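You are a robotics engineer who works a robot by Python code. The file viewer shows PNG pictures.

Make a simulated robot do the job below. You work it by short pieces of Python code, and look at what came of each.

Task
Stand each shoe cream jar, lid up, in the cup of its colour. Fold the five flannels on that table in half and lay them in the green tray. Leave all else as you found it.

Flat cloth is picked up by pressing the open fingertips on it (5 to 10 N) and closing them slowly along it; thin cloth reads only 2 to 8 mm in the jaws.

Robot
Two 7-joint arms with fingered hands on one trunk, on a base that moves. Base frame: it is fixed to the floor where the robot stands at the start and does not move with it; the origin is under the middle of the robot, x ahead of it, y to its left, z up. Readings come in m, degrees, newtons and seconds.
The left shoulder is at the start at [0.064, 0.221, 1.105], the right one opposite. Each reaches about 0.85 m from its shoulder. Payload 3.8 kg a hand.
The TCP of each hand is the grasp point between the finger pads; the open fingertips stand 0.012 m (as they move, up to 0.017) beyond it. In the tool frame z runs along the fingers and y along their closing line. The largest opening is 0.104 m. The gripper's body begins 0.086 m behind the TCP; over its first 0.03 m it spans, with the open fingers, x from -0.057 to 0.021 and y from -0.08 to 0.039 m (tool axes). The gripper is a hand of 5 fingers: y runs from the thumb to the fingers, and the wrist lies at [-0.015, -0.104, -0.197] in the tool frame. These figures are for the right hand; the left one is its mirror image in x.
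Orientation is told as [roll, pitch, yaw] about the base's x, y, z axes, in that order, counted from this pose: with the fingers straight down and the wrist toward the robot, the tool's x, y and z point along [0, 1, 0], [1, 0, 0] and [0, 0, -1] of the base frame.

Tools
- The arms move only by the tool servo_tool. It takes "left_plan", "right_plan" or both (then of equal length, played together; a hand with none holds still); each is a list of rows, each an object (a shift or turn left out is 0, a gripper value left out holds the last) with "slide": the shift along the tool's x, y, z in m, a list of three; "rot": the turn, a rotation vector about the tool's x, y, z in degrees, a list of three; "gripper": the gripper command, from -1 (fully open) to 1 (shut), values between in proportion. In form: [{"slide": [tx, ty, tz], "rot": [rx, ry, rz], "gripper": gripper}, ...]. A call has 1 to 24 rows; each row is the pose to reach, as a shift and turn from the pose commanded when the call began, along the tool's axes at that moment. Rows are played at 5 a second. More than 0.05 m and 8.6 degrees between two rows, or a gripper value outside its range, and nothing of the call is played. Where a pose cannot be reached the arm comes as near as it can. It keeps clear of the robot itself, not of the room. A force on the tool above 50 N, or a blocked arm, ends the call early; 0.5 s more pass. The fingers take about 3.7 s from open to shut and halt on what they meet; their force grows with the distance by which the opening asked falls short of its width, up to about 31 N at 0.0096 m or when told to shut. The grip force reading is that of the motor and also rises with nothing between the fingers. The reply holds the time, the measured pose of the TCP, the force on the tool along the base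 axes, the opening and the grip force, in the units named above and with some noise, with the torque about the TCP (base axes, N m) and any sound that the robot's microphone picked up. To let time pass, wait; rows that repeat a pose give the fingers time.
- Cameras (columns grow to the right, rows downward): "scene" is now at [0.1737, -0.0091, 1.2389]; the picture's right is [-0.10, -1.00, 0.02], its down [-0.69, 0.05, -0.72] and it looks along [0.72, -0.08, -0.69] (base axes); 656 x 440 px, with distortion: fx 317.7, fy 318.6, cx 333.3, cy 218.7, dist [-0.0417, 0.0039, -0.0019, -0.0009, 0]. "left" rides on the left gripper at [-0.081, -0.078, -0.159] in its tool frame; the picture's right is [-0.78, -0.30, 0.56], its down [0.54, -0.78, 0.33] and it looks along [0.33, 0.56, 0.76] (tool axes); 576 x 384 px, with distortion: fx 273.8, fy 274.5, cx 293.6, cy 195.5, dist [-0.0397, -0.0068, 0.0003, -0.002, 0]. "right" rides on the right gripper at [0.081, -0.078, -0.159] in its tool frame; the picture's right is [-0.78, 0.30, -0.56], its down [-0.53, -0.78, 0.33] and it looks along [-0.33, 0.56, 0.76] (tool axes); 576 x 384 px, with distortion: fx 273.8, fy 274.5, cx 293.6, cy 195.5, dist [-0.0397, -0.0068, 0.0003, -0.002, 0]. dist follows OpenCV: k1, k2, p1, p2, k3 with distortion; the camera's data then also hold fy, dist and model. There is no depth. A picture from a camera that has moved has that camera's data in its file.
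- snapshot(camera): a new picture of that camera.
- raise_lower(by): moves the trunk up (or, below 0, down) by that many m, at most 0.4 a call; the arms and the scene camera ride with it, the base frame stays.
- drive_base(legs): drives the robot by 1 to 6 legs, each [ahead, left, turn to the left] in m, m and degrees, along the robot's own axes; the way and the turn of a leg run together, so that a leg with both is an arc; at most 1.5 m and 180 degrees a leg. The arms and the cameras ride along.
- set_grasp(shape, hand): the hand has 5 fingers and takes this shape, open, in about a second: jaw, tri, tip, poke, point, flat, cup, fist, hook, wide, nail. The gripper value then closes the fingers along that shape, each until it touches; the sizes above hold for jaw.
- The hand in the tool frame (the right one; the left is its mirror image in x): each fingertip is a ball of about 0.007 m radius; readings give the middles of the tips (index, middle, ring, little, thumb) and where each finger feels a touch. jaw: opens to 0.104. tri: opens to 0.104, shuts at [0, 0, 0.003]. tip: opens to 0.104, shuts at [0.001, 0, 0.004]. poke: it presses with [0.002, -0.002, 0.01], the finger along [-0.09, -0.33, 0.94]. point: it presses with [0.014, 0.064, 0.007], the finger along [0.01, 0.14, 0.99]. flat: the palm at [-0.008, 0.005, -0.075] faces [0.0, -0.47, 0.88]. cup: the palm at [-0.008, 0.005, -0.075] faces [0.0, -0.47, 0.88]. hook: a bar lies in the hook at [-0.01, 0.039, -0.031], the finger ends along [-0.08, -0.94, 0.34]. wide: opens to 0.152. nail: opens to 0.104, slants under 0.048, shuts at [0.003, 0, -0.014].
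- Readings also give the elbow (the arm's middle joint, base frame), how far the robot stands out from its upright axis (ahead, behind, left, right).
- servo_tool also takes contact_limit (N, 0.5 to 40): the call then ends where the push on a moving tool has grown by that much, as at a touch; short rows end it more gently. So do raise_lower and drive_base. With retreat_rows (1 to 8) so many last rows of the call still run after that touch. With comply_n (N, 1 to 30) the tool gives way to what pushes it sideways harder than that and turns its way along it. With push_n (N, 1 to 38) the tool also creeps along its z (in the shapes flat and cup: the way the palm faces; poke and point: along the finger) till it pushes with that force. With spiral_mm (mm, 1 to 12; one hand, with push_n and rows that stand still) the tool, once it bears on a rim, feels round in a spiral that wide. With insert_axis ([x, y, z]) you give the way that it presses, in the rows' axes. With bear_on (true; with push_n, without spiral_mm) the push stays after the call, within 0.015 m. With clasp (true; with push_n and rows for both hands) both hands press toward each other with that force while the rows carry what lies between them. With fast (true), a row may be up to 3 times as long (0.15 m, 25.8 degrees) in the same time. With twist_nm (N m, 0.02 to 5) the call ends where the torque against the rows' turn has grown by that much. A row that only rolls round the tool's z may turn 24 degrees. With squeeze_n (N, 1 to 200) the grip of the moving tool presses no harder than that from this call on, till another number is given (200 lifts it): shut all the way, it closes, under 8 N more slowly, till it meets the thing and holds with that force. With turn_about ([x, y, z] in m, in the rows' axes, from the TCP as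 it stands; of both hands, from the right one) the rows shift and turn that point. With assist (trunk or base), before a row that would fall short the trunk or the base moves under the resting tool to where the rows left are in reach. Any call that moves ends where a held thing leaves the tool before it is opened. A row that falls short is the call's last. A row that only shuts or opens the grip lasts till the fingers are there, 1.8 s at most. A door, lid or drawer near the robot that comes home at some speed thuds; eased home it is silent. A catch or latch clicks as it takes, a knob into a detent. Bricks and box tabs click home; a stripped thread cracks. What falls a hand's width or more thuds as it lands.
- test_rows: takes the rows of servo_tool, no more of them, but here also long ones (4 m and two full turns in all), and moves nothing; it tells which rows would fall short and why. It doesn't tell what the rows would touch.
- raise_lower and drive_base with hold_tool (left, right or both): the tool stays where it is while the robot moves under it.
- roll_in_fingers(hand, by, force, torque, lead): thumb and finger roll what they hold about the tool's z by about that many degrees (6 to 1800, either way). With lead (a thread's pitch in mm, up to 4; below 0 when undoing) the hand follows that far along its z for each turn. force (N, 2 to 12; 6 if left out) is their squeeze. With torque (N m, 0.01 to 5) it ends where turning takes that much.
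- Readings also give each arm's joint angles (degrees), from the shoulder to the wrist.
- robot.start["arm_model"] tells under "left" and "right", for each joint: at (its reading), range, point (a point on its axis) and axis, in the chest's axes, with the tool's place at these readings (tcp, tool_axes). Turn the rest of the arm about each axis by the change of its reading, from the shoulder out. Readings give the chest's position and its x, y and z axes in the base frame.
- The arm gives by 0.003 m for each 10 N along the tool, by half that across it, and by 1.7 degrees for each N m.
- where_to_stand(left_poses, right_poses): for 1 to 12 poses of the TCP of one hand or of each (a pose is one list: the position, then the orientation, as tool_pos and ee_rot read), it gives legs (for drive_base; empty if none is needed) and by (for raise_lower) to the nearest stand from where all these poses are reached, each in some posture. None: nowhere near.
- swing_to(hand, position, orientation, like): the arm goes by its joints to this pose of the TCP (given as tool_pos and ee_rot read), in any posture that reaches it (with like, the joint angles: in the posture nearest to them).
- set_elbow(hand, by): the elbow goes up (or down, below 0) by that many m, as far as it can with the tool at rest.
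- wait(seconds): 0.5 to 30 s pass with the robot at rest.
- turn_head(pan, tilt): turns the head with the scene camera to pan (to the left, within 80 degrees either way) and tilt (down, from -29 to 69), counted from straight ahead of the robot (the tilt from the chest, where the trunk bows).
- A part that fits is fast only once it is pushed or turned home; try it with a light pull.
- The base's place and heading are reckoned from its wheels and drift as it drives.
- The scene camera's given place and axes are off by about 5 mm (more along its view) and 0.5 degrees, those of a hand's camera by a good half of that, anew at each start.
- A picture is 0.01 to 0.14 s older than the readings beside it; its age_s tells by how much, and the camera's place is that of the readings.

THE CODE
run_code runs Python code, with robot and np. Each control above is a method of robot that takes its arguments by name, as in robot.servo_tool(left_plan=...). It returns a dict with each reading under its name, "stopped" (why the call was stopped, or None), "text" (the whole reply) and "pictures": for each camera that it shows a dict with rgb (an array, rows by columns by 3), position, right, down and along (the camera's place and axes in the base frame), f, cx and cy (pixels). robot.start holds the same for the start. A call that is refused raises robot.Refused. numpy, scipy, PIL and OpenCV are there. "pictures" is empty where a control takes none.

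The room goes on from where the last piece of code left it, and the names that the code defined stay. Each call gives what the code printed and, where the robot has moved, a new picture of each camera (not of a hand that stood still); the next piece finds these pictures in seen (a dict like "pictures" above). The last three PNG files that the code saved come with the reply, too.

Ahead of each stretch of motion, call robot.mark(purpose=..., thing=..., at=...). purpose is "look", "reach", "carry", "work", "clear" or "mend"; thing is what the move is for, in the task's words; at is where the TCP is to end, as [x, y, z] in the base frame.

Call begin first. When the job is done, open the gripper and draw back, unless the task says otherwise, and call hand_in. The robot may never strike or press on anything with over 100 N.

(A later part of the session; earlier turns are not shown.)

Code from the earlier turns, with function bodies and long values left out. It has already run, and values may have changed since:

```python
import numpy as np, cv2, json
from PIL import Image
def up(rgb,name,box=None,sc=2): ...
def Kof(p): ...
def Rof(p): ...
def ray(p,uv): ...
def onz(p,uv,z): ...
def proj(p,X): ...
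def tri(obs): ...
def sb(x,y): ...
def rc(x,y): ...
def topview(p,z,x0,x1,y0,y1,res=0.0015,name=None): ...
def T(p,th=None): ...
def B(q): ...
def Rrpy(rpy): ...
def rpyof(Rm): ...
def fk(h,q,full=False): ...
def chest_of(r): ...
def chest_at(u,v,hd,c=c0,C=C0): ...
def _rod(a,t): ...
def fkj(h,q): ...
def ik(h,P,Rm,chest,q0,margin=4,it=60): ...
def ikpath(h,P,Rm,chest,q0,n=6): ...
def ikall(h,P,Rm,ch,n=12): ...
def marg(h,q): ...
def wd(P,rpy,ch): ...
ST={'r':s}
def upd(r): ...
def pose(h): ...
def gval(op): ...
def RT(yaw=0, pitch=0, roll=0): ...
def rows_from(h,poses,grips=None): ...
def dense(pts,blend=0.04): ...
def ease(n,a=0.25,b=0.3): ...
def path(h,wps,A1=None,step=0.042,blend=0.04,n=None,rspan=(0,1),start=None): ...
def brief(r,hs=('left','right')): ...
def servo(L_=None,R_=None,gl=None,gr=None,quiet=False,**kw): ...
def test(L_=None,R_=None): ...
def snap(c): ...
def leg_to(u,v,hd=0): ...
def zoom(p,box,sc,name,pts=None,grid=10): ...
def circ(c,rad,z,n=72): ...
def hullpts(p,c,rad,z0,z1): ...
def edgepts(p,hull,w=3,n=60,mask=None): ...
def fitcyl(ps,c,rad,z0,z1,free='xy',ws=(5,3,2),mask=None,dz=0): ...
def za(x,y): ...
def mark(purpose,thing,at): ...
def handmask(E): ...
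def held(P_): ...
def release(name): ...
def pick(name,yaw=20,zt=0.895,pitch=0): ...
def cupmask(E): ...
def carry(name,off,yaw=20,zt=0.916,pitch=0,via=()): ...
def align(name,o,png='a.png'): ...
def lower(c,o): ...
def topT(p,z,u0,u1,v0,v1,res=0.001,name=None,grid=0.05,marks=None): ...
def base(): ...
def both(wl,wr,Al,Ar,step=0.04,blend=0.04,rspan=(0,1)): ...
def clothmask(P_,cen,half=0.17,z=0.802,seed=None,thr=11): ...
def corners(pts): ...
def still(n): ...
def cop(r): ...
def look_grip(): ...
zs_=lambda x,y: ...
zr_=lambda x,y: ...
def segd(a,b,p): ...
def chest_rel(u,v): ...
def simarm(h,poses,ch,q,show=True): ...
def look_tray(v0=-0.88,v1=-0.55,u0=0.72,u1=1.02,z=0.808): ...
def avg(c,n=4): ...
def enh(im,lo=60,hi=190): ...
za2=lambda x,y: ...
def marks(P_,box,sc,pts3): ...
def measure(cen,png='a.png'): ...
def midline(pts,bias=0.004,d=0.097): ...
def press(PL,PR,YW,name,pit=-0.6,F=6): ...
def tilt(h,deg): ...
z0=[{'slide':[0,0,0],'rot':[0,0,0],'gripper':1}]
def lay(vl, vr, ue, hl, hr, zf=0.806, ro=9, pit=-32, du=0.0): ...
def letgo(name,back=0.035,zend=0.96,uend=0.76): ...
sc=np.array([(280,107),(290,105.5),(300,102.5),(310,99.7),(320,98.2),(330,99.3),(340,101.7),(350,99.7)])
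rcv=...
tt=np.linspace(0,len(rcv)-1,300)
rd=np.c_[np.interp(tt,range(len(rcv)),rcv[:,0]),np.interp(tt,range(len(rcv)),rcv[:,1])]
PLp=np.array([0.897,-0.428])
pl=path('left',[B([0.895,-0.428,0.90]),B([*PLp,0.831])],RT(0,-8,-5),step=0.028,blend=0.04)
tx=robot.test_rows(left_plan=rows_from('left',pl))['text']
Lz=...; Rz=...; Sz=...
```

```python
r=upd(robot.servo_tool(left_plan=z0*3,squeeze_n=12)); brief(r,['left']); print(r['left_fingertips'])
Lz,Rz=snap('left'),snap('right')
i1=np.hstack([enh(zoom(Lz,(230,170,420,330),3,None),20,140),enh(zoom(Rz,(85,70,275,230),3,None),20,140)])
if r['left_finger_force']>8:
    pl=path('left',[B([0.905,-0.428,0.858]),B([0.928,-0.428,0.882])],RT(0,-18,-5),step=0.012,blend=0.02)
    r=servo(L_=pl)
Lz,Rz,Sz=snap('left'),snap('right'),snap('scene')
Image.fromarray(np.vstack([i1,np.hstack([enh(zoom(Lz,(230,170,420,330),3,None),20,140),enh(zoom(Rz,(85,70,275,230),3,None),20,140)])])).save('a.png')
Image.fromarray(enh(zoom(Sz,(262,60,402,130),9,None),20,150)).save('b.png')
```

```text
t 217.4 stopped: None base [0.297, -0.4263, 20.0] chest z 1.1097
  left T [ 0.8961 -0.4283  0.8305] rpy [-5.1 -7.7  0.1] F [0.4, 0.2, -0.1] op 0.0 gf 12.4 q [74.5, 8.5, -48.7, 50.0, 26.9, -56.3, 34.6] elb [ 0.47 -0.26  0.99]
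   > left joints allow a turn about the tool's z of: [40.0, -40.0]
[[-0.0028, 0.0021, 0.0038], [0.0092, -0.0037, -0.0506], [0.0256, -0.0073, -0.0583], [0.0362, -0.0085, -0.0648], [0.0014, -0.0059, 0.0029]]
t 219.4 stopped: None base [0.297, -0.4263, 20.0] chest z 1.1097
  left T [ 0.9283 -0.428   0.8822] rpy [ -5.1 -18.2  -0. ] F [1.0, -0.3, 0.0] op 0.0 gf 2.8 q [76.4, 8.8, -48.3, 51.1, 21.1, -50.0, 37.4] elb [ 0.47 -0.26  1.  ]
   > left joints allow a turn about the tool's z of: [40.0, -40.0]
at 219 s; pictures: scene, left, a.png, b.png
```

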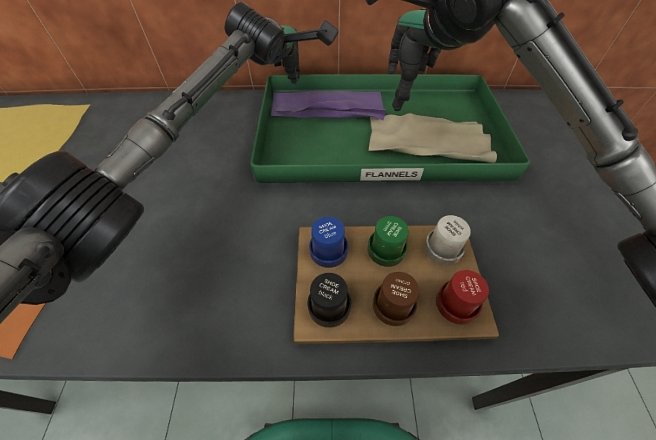

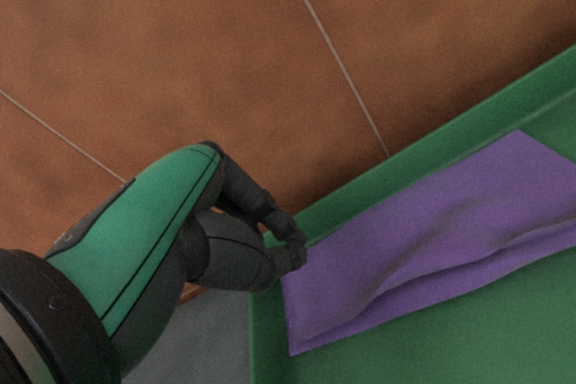

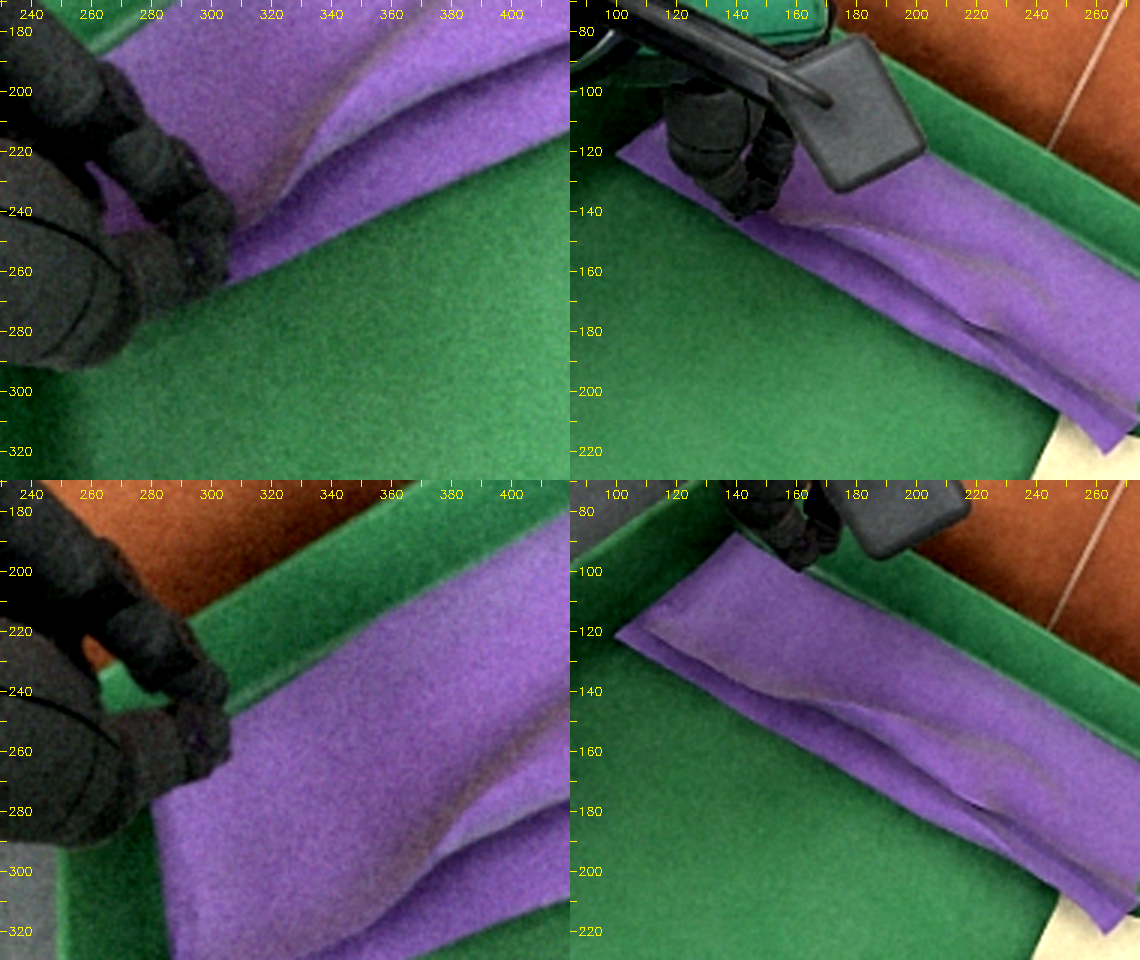

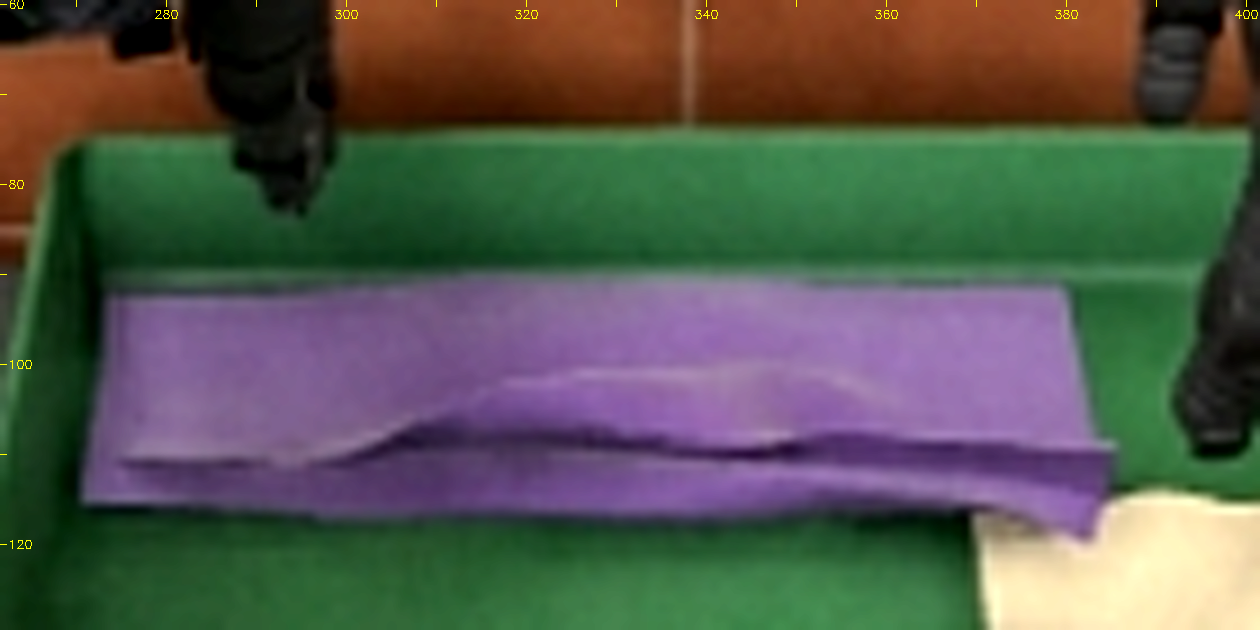

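```python
Lz,Rz,Sz=avg('left'),avg('right'),avg('scene'); look_tray(-0.66,-0.33)
pts,m,raw=clothmask(Rz,(0.93,-0.49),z=0.808,seed=(0.96,-0.5)); print(len(pts),len(pts)/60700, cv2.contourArea(cv2.convexHull((pts*1000).astype(np.float32)))/60700)
for v in (-0.375,-0.42,-0.48,-0.54,-0.60): k=np.abs(pts[:,1]-v)<0.002; print(v,round(pts[k,0].min(),3),round(pts[k,0].max(),3))
```

```text
23691 0.3902965403624382 0.410329489291598
-0.375 0.891 0.977
-0.42 0.888 0.979
-0.48 0.887 0.985
-0.54 0.888 0.986
-0.6 0.878 0.985
at 219 s; pictures: b.png
```

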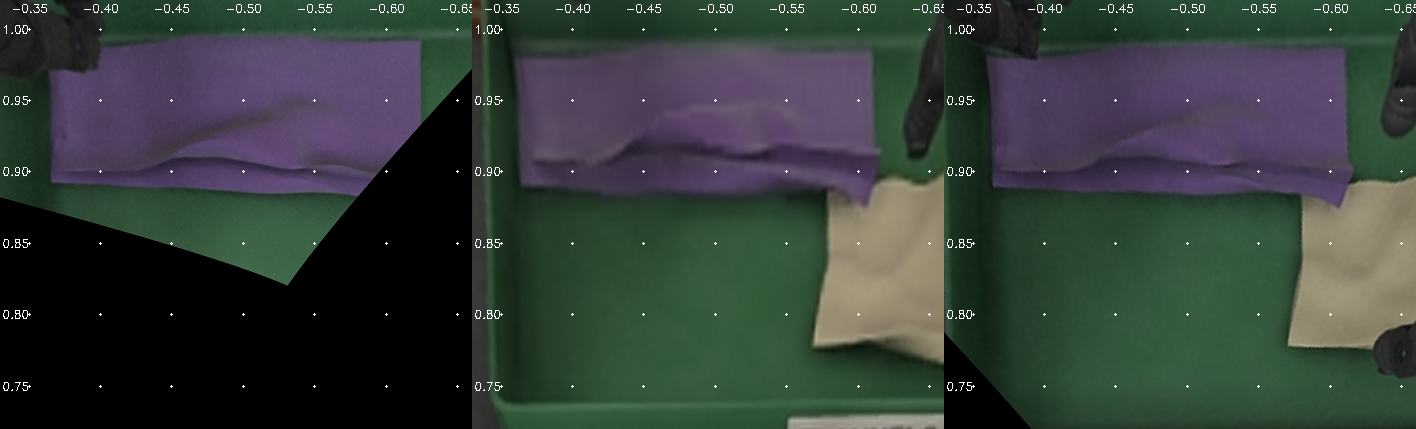

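```python
mark("mend","purple flannel",B([0.81,-0.495,0.83]))
A=RT(0,-18,-10)
pl=path('left',[B([0.922,-0.497,0.86]),B([0.922,-0.497,0.832])],A,step=0.022,blend=0.025)
tx=robot.test_rows(left_plan=rows_from('left',pl))['text']; print(len(pl),tx[:150])
if tx.startswith('every'):
    r=servo(L_=pl,quiet=True)
    r=servo(L_=[pose('left')]*4,push_n=5); cop(r)
    p,A=pose('left'); n=10
    r=servo(L_=[(p+B([-0.11*e,0,0]),A) for e in ease(n)],push_n=5); cop(r)
    Lz,Rz,Sz=snap('left'),snap('right'),snap('scene'); look_tray(-0.66,-0.33)
```

```text
6 every row is in reach
left fingertips at the last pose, as now bent (base frame): [[1.042, -0.152, 0.83], [1.013, -0.141, 0.879], [1.003, -0.126, 0.88
t 222.3 stopped: None base [0.297, -0.4263, 20.0] chest z 1.1097
  left T [ 0.9246 -0.499   0.8244] rpy [ -9.7 -18.1  -0. ] F [0.4, 0.3, 0.7] op 0.0 gf 11.7 q [74.9, -1.7, -48.8, 37.5, 16.4, -39.5, 42.4] elb [ 0.47 -0.31  0.99]
   > left joints allow a turn about the tool's z of: [20.0, -30.0]
left F [0.4786 0.1448 0.7   ] M [-0.0017  0.0538 -0.03  ] cop u,v [-0.0844 -0.0046]
right F [-0.0089 -0.3161  0.3   ] M [0.0231 0.0342 0.02  ] cop u,v [-0.1135  0.0886]
t 224.7 stopped: None base [0.297, -0.4263, 20.0] chest z 1.1096
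  left T [ 0.8196 -0.5013  0.8187] rpy [-10.  -18.8   0.1] F [3.3, 1.2, 11.4] op 0.0 gf 12.4 q [56.3, 12.8, -49.0, 80.7, 6.0, -57.9, 53.3] elb [ 0.42 -0.24  0.91]
   > left joints allow a turn about the tool's z of: [100.0, -60.0]
left F [ 3.5114 -0.0034 11.4   ] M [0.0701 0.017  0.01  ] cop u,v [-0.0049  0.0062]
right F [ 0.1194 -0.2564  0.2   ] M [0.0231 0.0342 0.02  ] cop u,v [-0.1773  0.1296]
at 225 s; pictures: scene, left, b.png
```

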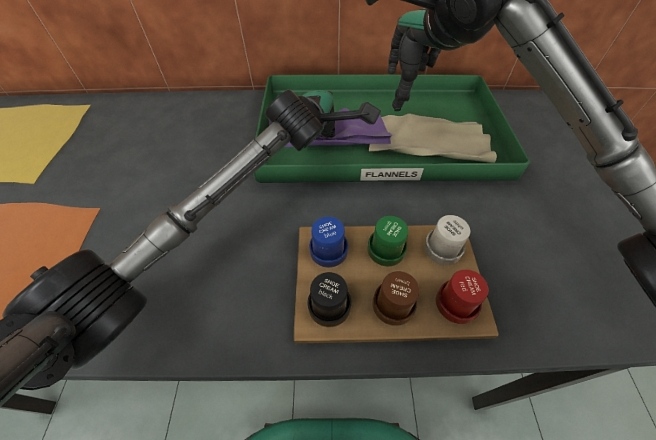

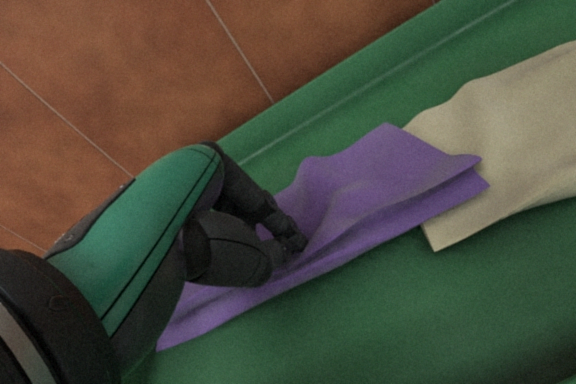

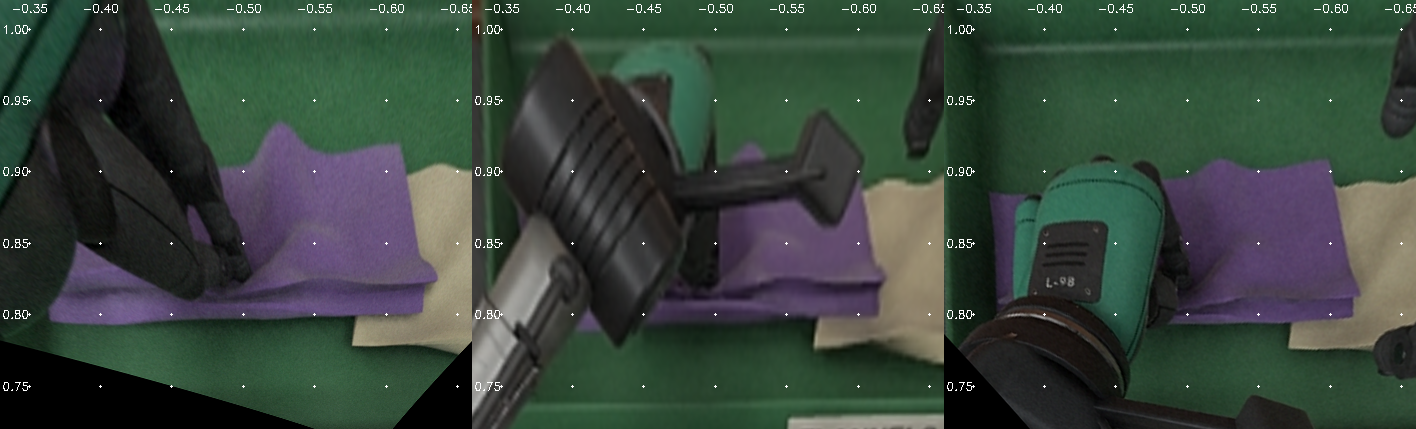

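```python
print(base(), pose('left'), pose('right'))
```

```text
[ 0.1329 -0.5023 -0.0389] (array([ 0.9417, -0.1901,  0.8187]), array([[-0.2859,  0.889 ,  0.3577],
       [ 0.9441,  0.3253, -0.054 ],
       [-0.1644,  0.3223, -0.9323]])) (array([ 0.9174, -0.3027,  0.9609]), array([[-0.3628,  0.9281,  0.0839],
       [ 0.9208,  0.3433,  0.1849],
       [ 0.1428,  0.1444, -0.9792]]))
at 225 s; pictures: none, as the robot has not moved
```

```python
look_grip()
look_tray(-0.88,-0.33,0.68,1.02,0.808)
```

```text
at 225 s; pictures: a.png
```

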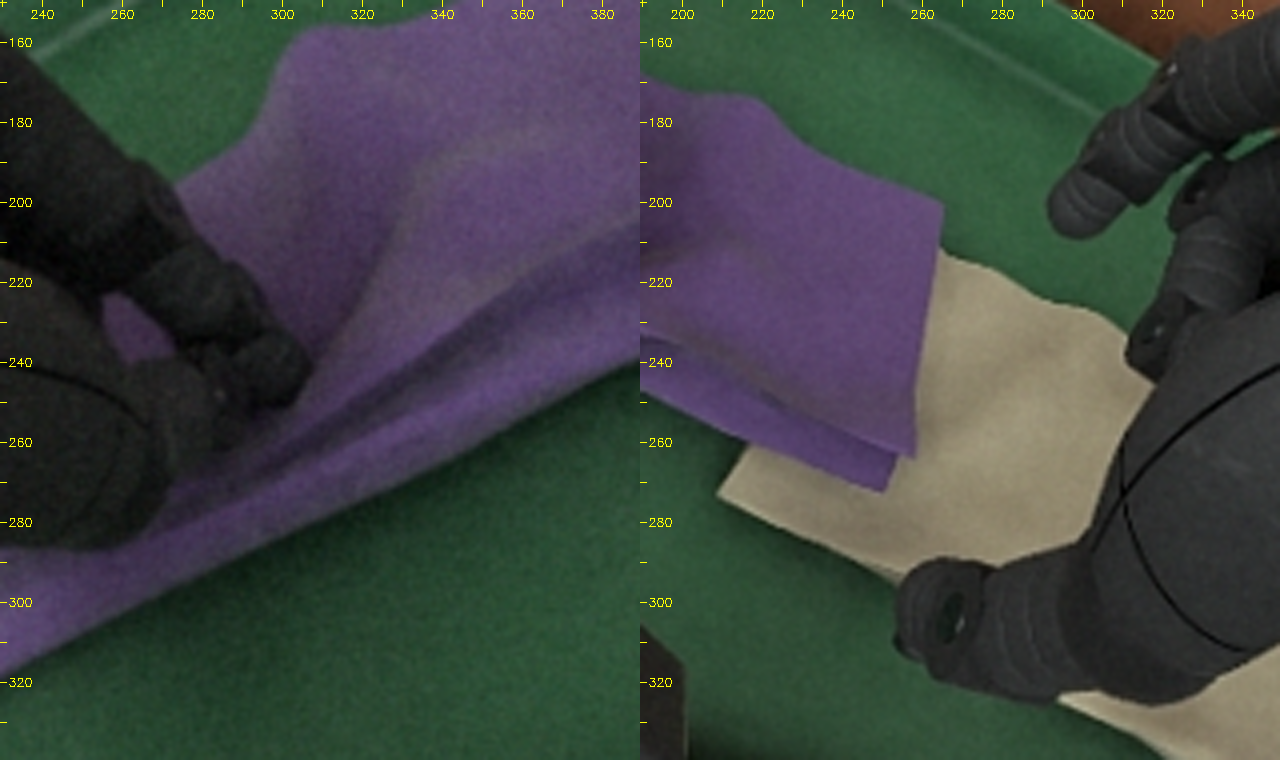

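```python
Lz,Sz,Rz=avg('left'),avg('scene'),avg('right')
from PIL import Image
Image.fromarray(Sz['rgb']).resize((1312,880),Image.LANCZOS).save('s.png')
```

```text
at 225 s; pictures: s.png
```

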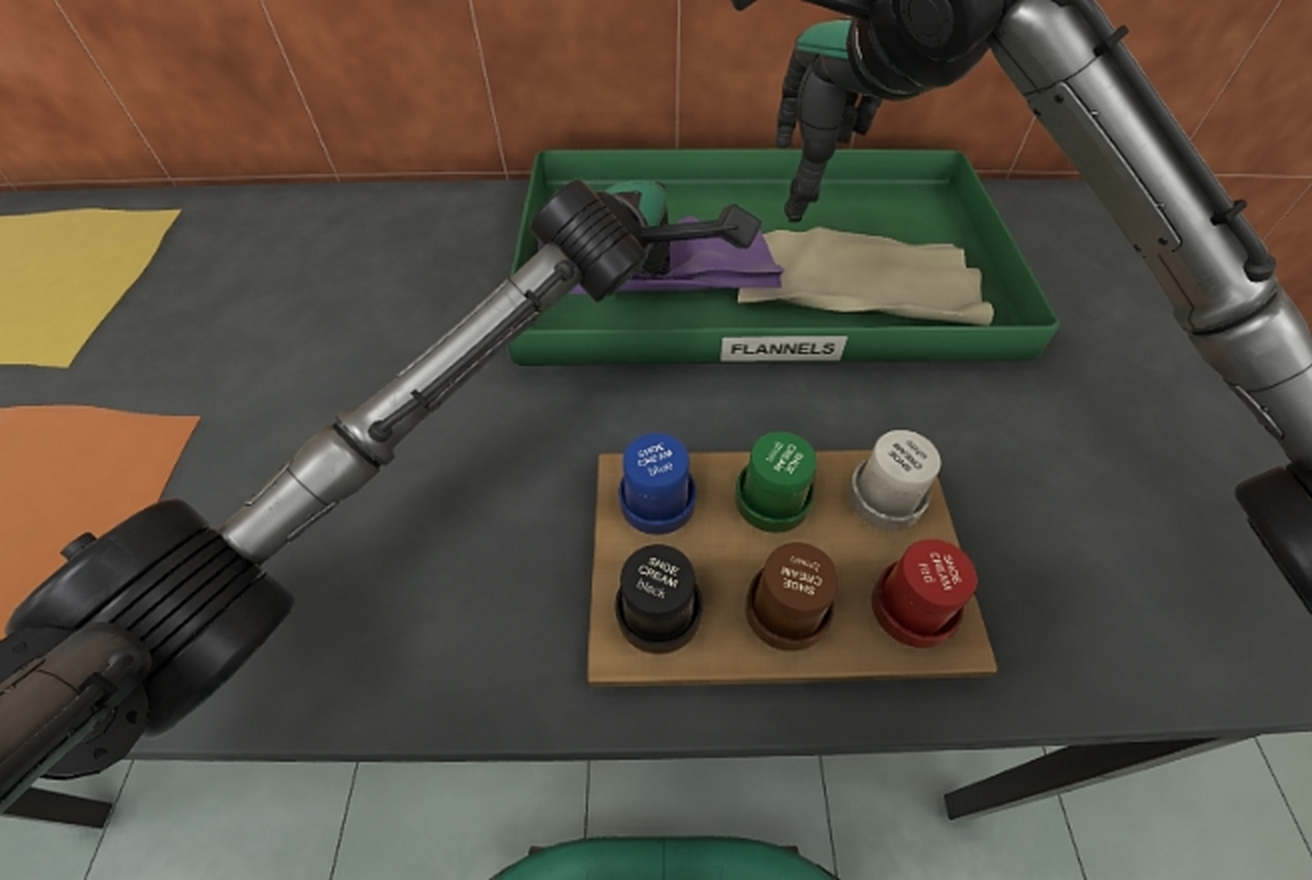

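```python
print(z0)
look_tray(-0.88,-0.33,0.70,1.02,0.810)
brief(ST['r'])
```

```text
[{'slide': [0, 0, 0], 'rot': [0, 0, 0], 'gripper': 1}]
t 224.7 stopped: None base [0.297, -0.4263, 20.0] chest z 1.1096
  left T [ 0.8196 -0.5013  0.8187] rpy [-10.  -18.8   0.1] F [3.3, 1.2, 11.4] op 0.0 gf 12.4 q [56.3, 12.8, -49.0, 80.7, 6.0, -57.9, 53.3] elb [ 0.42 -0.24  0.91]
  right T [ 0.7581 -0.5987  0.9609] rpy [ 8.3 -8.3  0.3] F [0.2, -0.2, 0.2] op 0.0664 gf 0.0 q [67.2, 29.5, -41.2, 101.7, 34.1, -85.3, 46.0] elb [ 0.43 -0.85  0.97]
   > left joints allow a turn about the tool's z of: [100.0, -60.0]
at 225 s; pictures: none, as the robot has not moved
```

```python
ims=[topT(P_,0.810,0.70,1.02,-0.88,-0.33,res=0.0007,marks=[]) for P_ in (Lz,Sz,Rz)]
Image.fromarray(np.vstack(ims)).save('b.png')
```

```text
at 225 s; pictures: b.png
```

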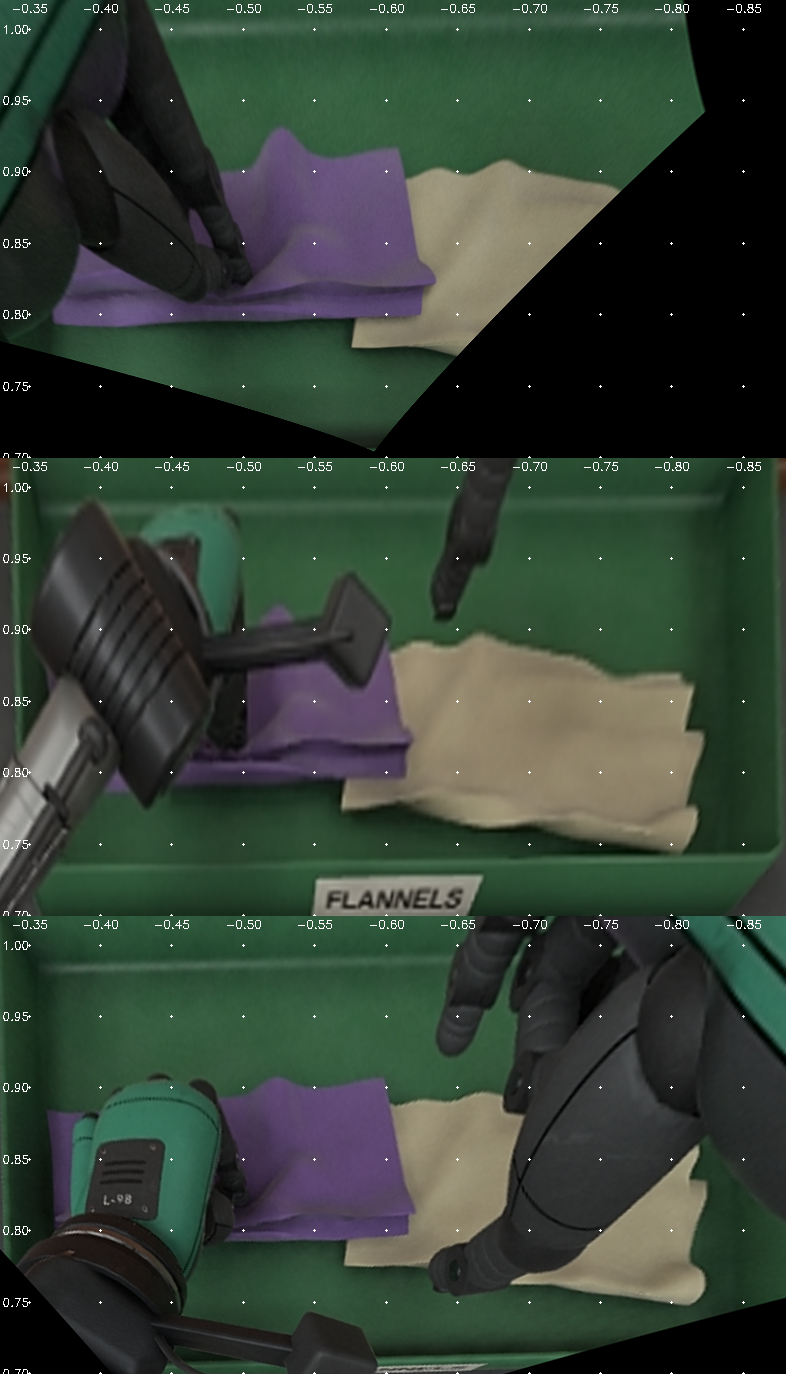

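```python
mark("mend","purple flannel",B([0.86,-0.398,0.885]))
a=T(pose('left')[0])
Ll,Rr=both([B(a+[0,0,0.03]),B([0.845,-0.41,0.875]),B([0.85,-0.395,0.885])],[B([0.80,-0.595,0.94]),B([0.865,-0.572,0.89])],RT(0,-1,-11),RT(0,-1,11),step=0.025,blend=0.02,rspan=(0.2,1))
print(len(Ll)); test(Ll,Rr)
```

```text
8
TEST: every row is in reach
left fingertips at the last pose, as now bent (base frame): [[0.935, -0.083, 0.873], [0.925, -0.062, 0.931], [0.917, -0.047, 0.935], [0.912, -0.035, 0.937], [0.935, -0.073, 0.875]]
right fingertips at the last pose, as now bent (base frame): [[1.047, -0.227, 0.886], [1.012, -0.26, 0.933], [1.014, -0.277, 0.938], [1.018, -0.289, 0.943], [0.971, -0.255, 0.886]]
at 225 s; pictures: scene
```

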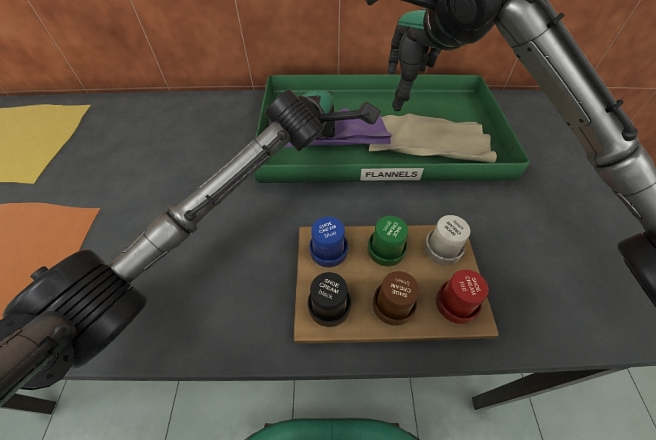

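```python
def camgap(Ll,Rr):
    out=[]
    for (pl,Al),(pr,Ar) in zip(Ll,Rr):
        cl=pl+Al@np.array([-0.081,-0.078,-0.159]); cr=pr+Ar@np.array([0.081,-0.078,-0.159])
        out.append(np.r_[np.linalg.norm(cl-cr),T(cl)-T(cr)])
    return np.array(out)
g=camgap(Ll,Rr); print(np.round(g,3))
print('ref', camgap([(B([0.5,0.097,0.82]),RT(0,0,-8))],[(B([0.5,-0.097,0.82]),RT(0,0,8))]), camgap([(B([0.5,0.09,0.82]),RT(0,0,-8))],[(B([0.5,-0.09,0.82]),RT(0,0,8))]))
```

```text
[[ 0.151  0.026 -0.012 -0.148]
 [ 0.124  0.012 -0.008 -0.123]
 [ 0.098  0.004  0.01  -0.098]
 [ 0.081 -0.002  0.028 -0.075]
 [ 0.071 -0.007  0.046 -0.053]
 [ 0.071 -0.011  0.063 -0.031]
 [ 0.076 -0.014  0.074 -0.014]
 [ 0.08  -0.015  0.079 -0.005]]
ref [[ 0.0778 -0.      0.0778  0.    ]] [[0.0638 0.     0.0638 0.    ]]
at 225 s; pictures: none, as the robot has not moved
```

```python
a=T(pose('left')[0])
Ll=path('left',[B(a+[0,0.004,0.025]),B([0.84,-0.42,0.865]),B([0.855,-0.395,0.885])],RT(0,-1,-11),step=0.03,blend=0.02,rspan=(0.3,1))
Rr=path('right',[B([0.81,-0.60,0.945]),B([0.865,-0.572,0.89])],RT(0,-1,11),step=0.03,blend=0.03)
Rr=[pose('right')]*2+Rr
n=max(len(Ll),len(Rr)); Ll=Ll+[Ll[-1]]*(n-len(Ll)); Rr=Rr+[Rr[-1]]*(n-len(Rr))
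print(np.round(camgap(Ll,Rr),3))
G=gval(0.030)
r=servo(Ll,Rr,gl=[None]*2+[G]*(n-2),gr=[G]*n)
Lz,Sz,Rz=look_grip()
ims=[topT(P_,0.810,0.72,0.97,-0.70,-0.33,res=0.0005,marks=[]) for P_ in (Lz,Sz,Rz)]
Image.fromarray(np.vstack(ims)).save('b.png')
```

```text
[[ 0.152  0.035 -0.008 -0.147]
 [ 0.137  0.04   0.013 -0.131]
 [ 0.125  0.045  0.042 -0.109]
 [ 0.116  0.038  0.071 -0.083]
 [ 0.107  0.033  0.088 -0.051]
 [ 0.094  0.019  0.089 -0.025]
 [ 0.083 -0.001  0.082 -0.011]
 [ 0.079 -0.01   0.079 -0.005]]
t 226.8 stopped: None base [0.297, -0.4263, 20.0] chest z 1.1095
  left T [ 0.8554 -0.3951  0.8762] rpy [-11.   -0.2  -0.2] F [0.9, 0.1, -0.1] op 0.0304 gf 0.0 q [71.4, 15.9, -38.9, 64.4, 35.4, -71.2, 30.2] elb [ 0.46 -0.22  0.98]
  right T [ 0.8659 -0.5725  0.8885] rpy [11.  -0.6  0.2] F [0.2, -0.3, 0.5] op 0.0307 gf 0.0 q [76.3, 12.0, -43.4, 58.8, 35.9, -69.7, 33.1] elb [ 0.47 -0.76  1.  ]
   > left joints allow a turn about the tool's z of: [60.0, -60.0]
   > right joints allow a turn about the tool's z of: [50.0, -50.0]
at 227 s; pictures: scene, right, left, a.png, b.png
```

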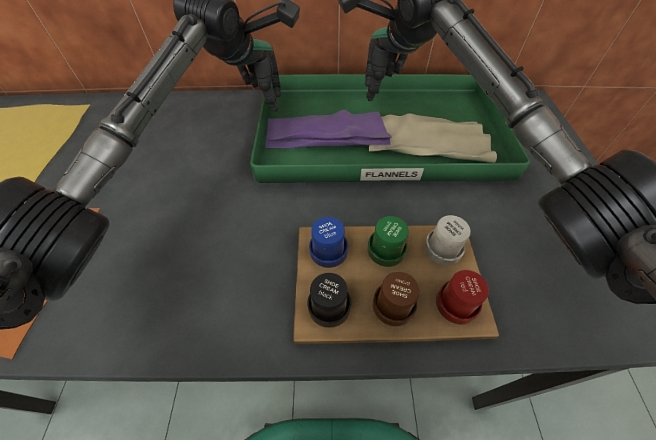

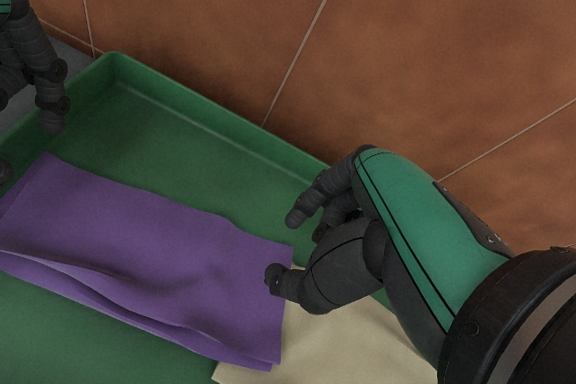

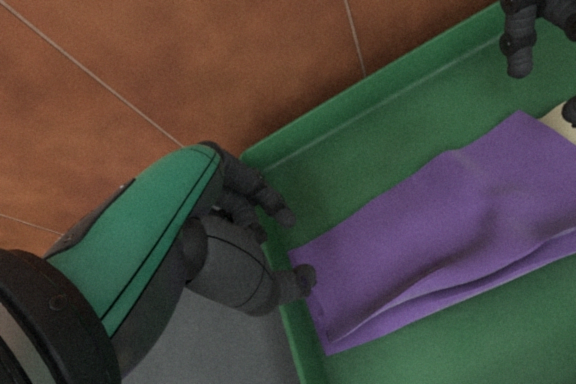

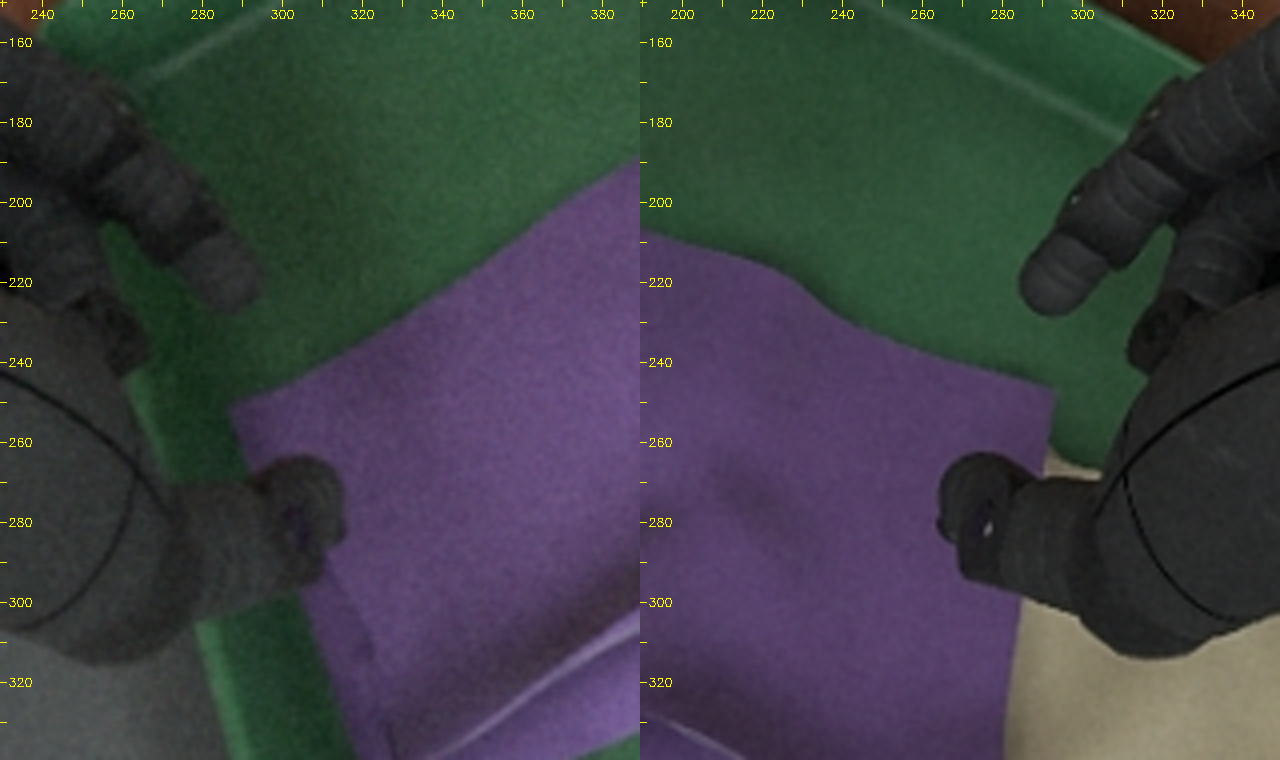

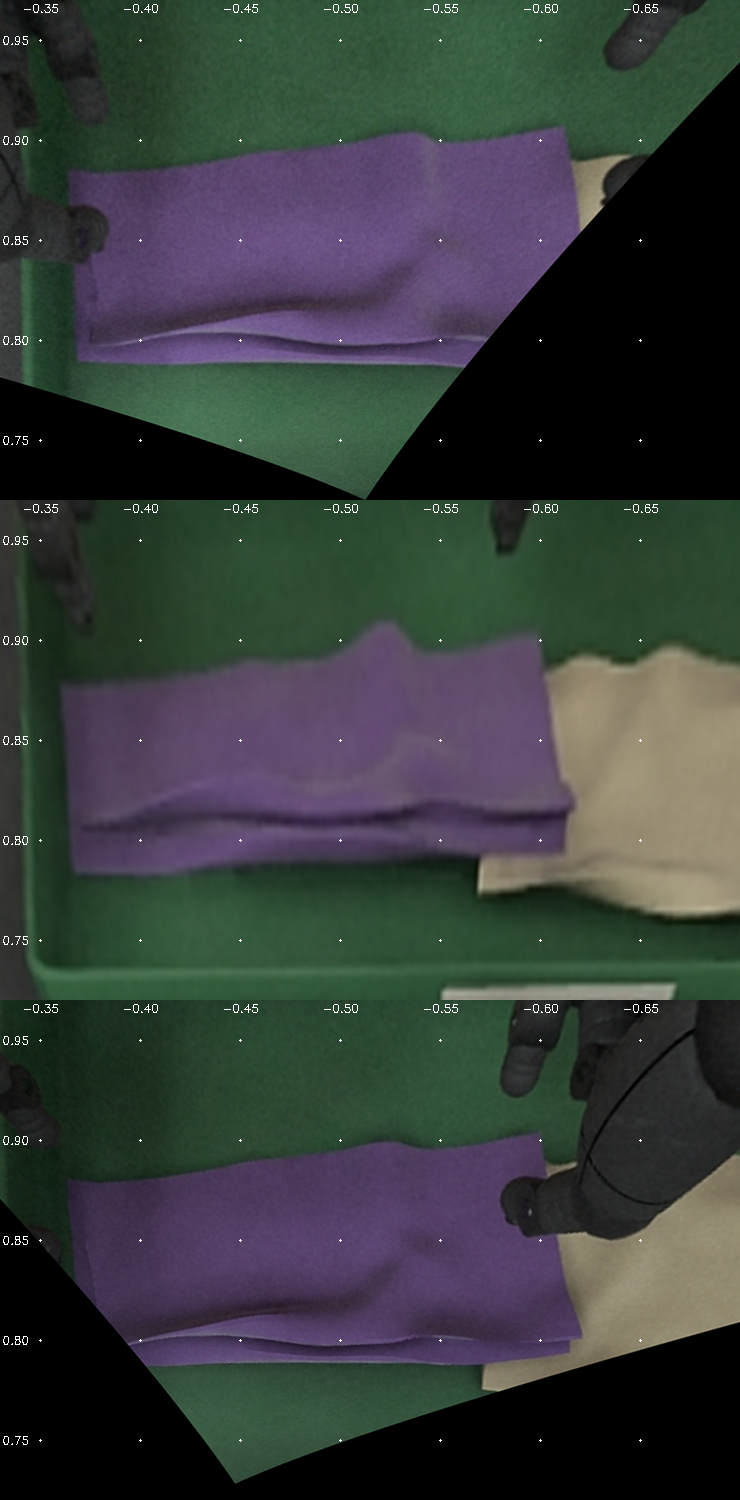

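```python
mark("mend","purple flannel",B([0.868,-0.568,0.819]))
Ll,Rr=both([B([0.853,-0.401,0.85]),B([0.853,-0.402,0.824])],[B([0.868,-0.569,0.85]),B([0.868,-0.568,0.822])],RT(4,-0.1,-11.5),RT(4,0.3,11.5),step=0.02,blend=0.02,rspan=(0,0.6))
print(np.round(camgap(Ll,Rr)[-1],3))
servo(Ll,Rr,quiet=True)
r=servo(*still(4),push_n=6); cop(r)
Lz,Sz,Rz=look_grip()
```

```text
[ 0.071 -0.01   0.071  0.001]
t 229.6 stopped: None base [0.297, -0.4263, 20.0] chest z 1.1099
  left T [ 0.8531 -0.4013  0.827 ] rpy [-11.3  -0.6   4.2] F [0.9, 0.7, 5.0] op 0.0304 gf 0.0 q [67.3, 15.5, -41.7, 63.9, 30.9, -66.2, 37.2] elb [ 0.45 -0.22  0.96]
  right T [ 0.8682 -0.5672  0.8173] rpy [11.4 -0.3  3.6] F [0.2, -1.5, 5.3] op 0.0293 gf 0.1 q [72.7, 10.4, -45.7, 51.3, 38.4, -59.7, 27.6] elb [ 0.46 -0.75  0.98]
   > left_touch: [-, -, [0.0306, 0.0249, -0.0282], -, -]
   > left joints allow a turn about the tool's z of: [60.0, -60.0]
   > right joints allow a turn about the tool's z of: [50.0, -40.0]
left F [1.0854 0.3492 5.    ] M [0.1871 0.0169 0.    ] cop u,v [-0.0058  0.0367]
right F [-0.3261 -1.4777  5.3   ] M [ 0.041  -0.0043  0.02  ] cop u,v [0.0015 0.0108]
at 230 s; pictures: scene, right, left, a.png
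```

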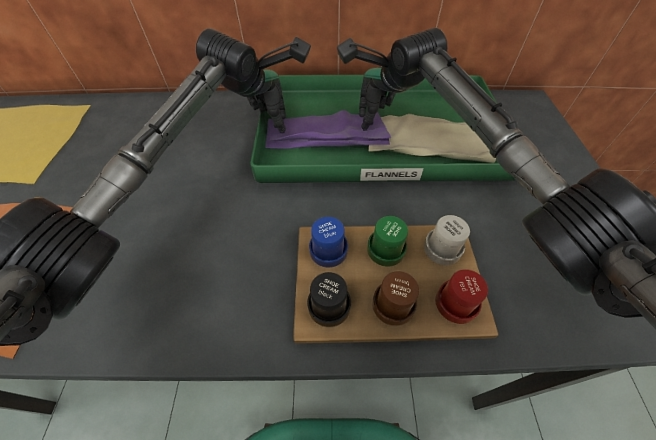

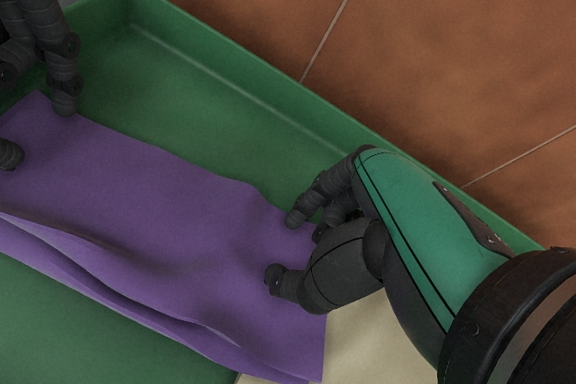

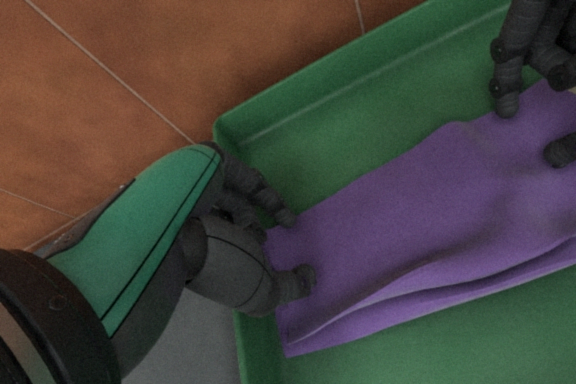

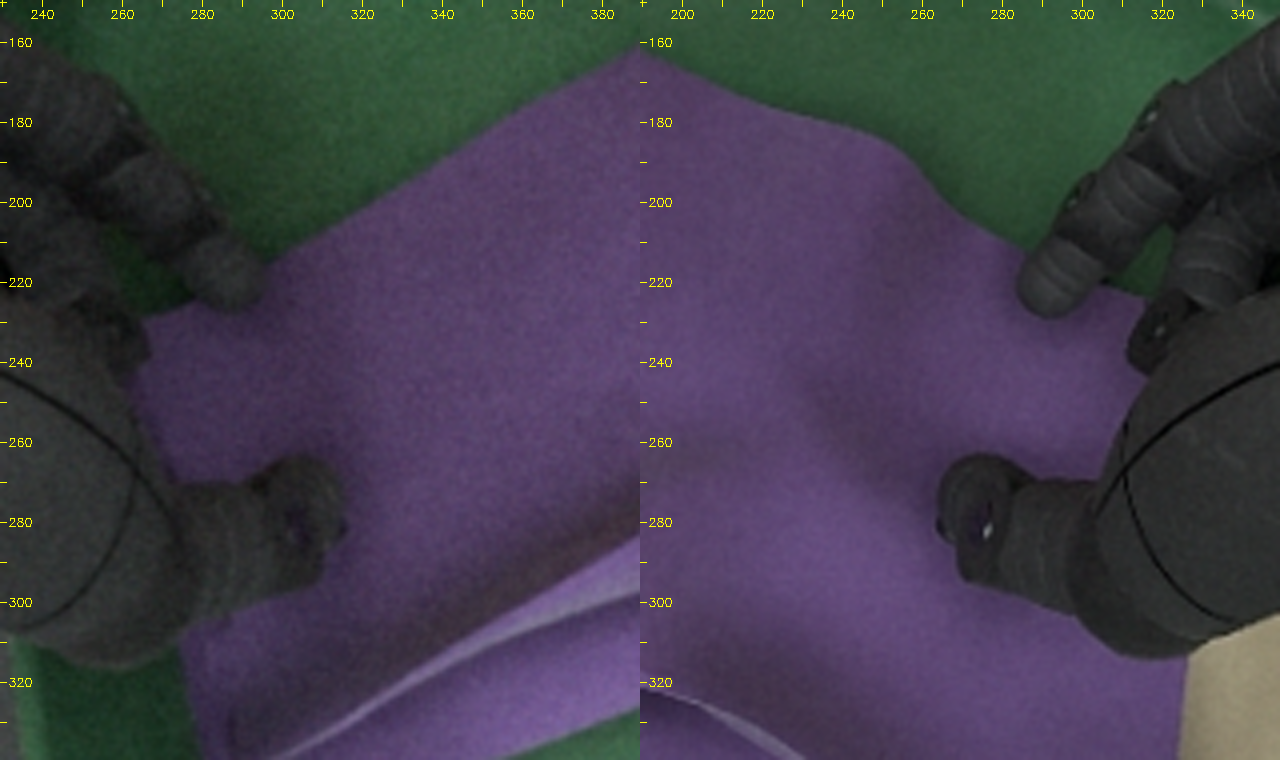

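```python
Al=RT(4,-0.1,-12)
Ll=[(B([0.853,-0.406,0.833]),Al),(B([0.852,-0.414,0.831]),Al),(B([0.852,-0.415,0.825]),Al)]
test(Ll)
print(camgap([Ll[-1]],[pose('right')]))
```

```text
TEST: every row is in reach
left fingertips at the last pose, as now bent (base frame): [[0.963, -0.09, 0.817], [0.932, -0.083, 0.865], [0.922, -0.068, 0.869], [0.916, -0.057, 0.874], [0.922, -0.108, 0.818]]
[[ 0.0591 -0.0094  0.0577  0.0085]]
at 230 s; pictures: scene
```

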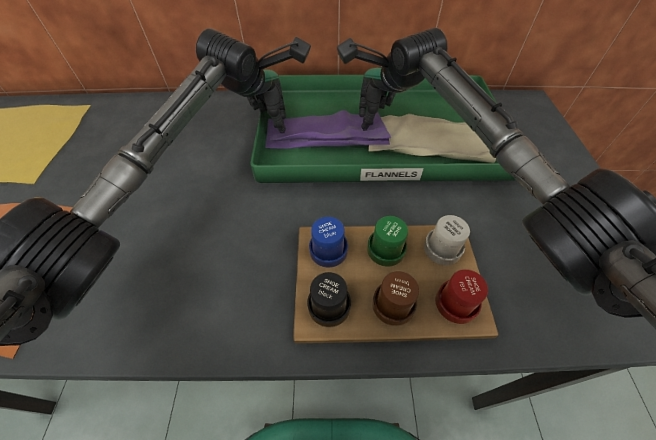

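```python
servo(Ll,None,quiet=True)
r=servo(*still(4),push_n=6); cop(r)
Lz,Sz,Rz=look_grip()
```

```text
t 232.8 stopped: None base [0.297, -0.4263, 20.0] chest z 1.11
  left T [ 0.8522 -0.4157  0.8218] rpy [-12.4   0.    4.2] F [-1.0, 0.1, 6.1] op 0.029 gf 0.1 q [67.3, 13.7, -41.8, 62.3, 30.7, -65.6, 37.8] elb [ 0.45 -0.23  0.96]
  right T [ 0.8683 -0.5662  0.8164] rpy [11.4 -0.5  3.7] F [0.0, -1.1, 5.9] op 0.0212 gf 0.4 q [72.6, 10.3, -45.7, 51.2, 38.2, -59.4, 27.6] elb [ 0.46 -0.75  0.98]
   > left joints allow a turn about the tool's z of: [60.0, -50.0]
   > right joints allow a turn about the tool's z of: [50.0, -40.0]
left F [-0.9052  0.4366  6.1   ] M [-0.0206 -0.0564  0.01  ] cop u,v [ 0.0109 -0.0042]
right F [-0.3769 -1.0334  5.9   ] M [ 0.0477 -0.1026  0.    ] cop u,v [0.0181 0.01  ]
at 233 s; pictures: scene, right, left, a.png
```

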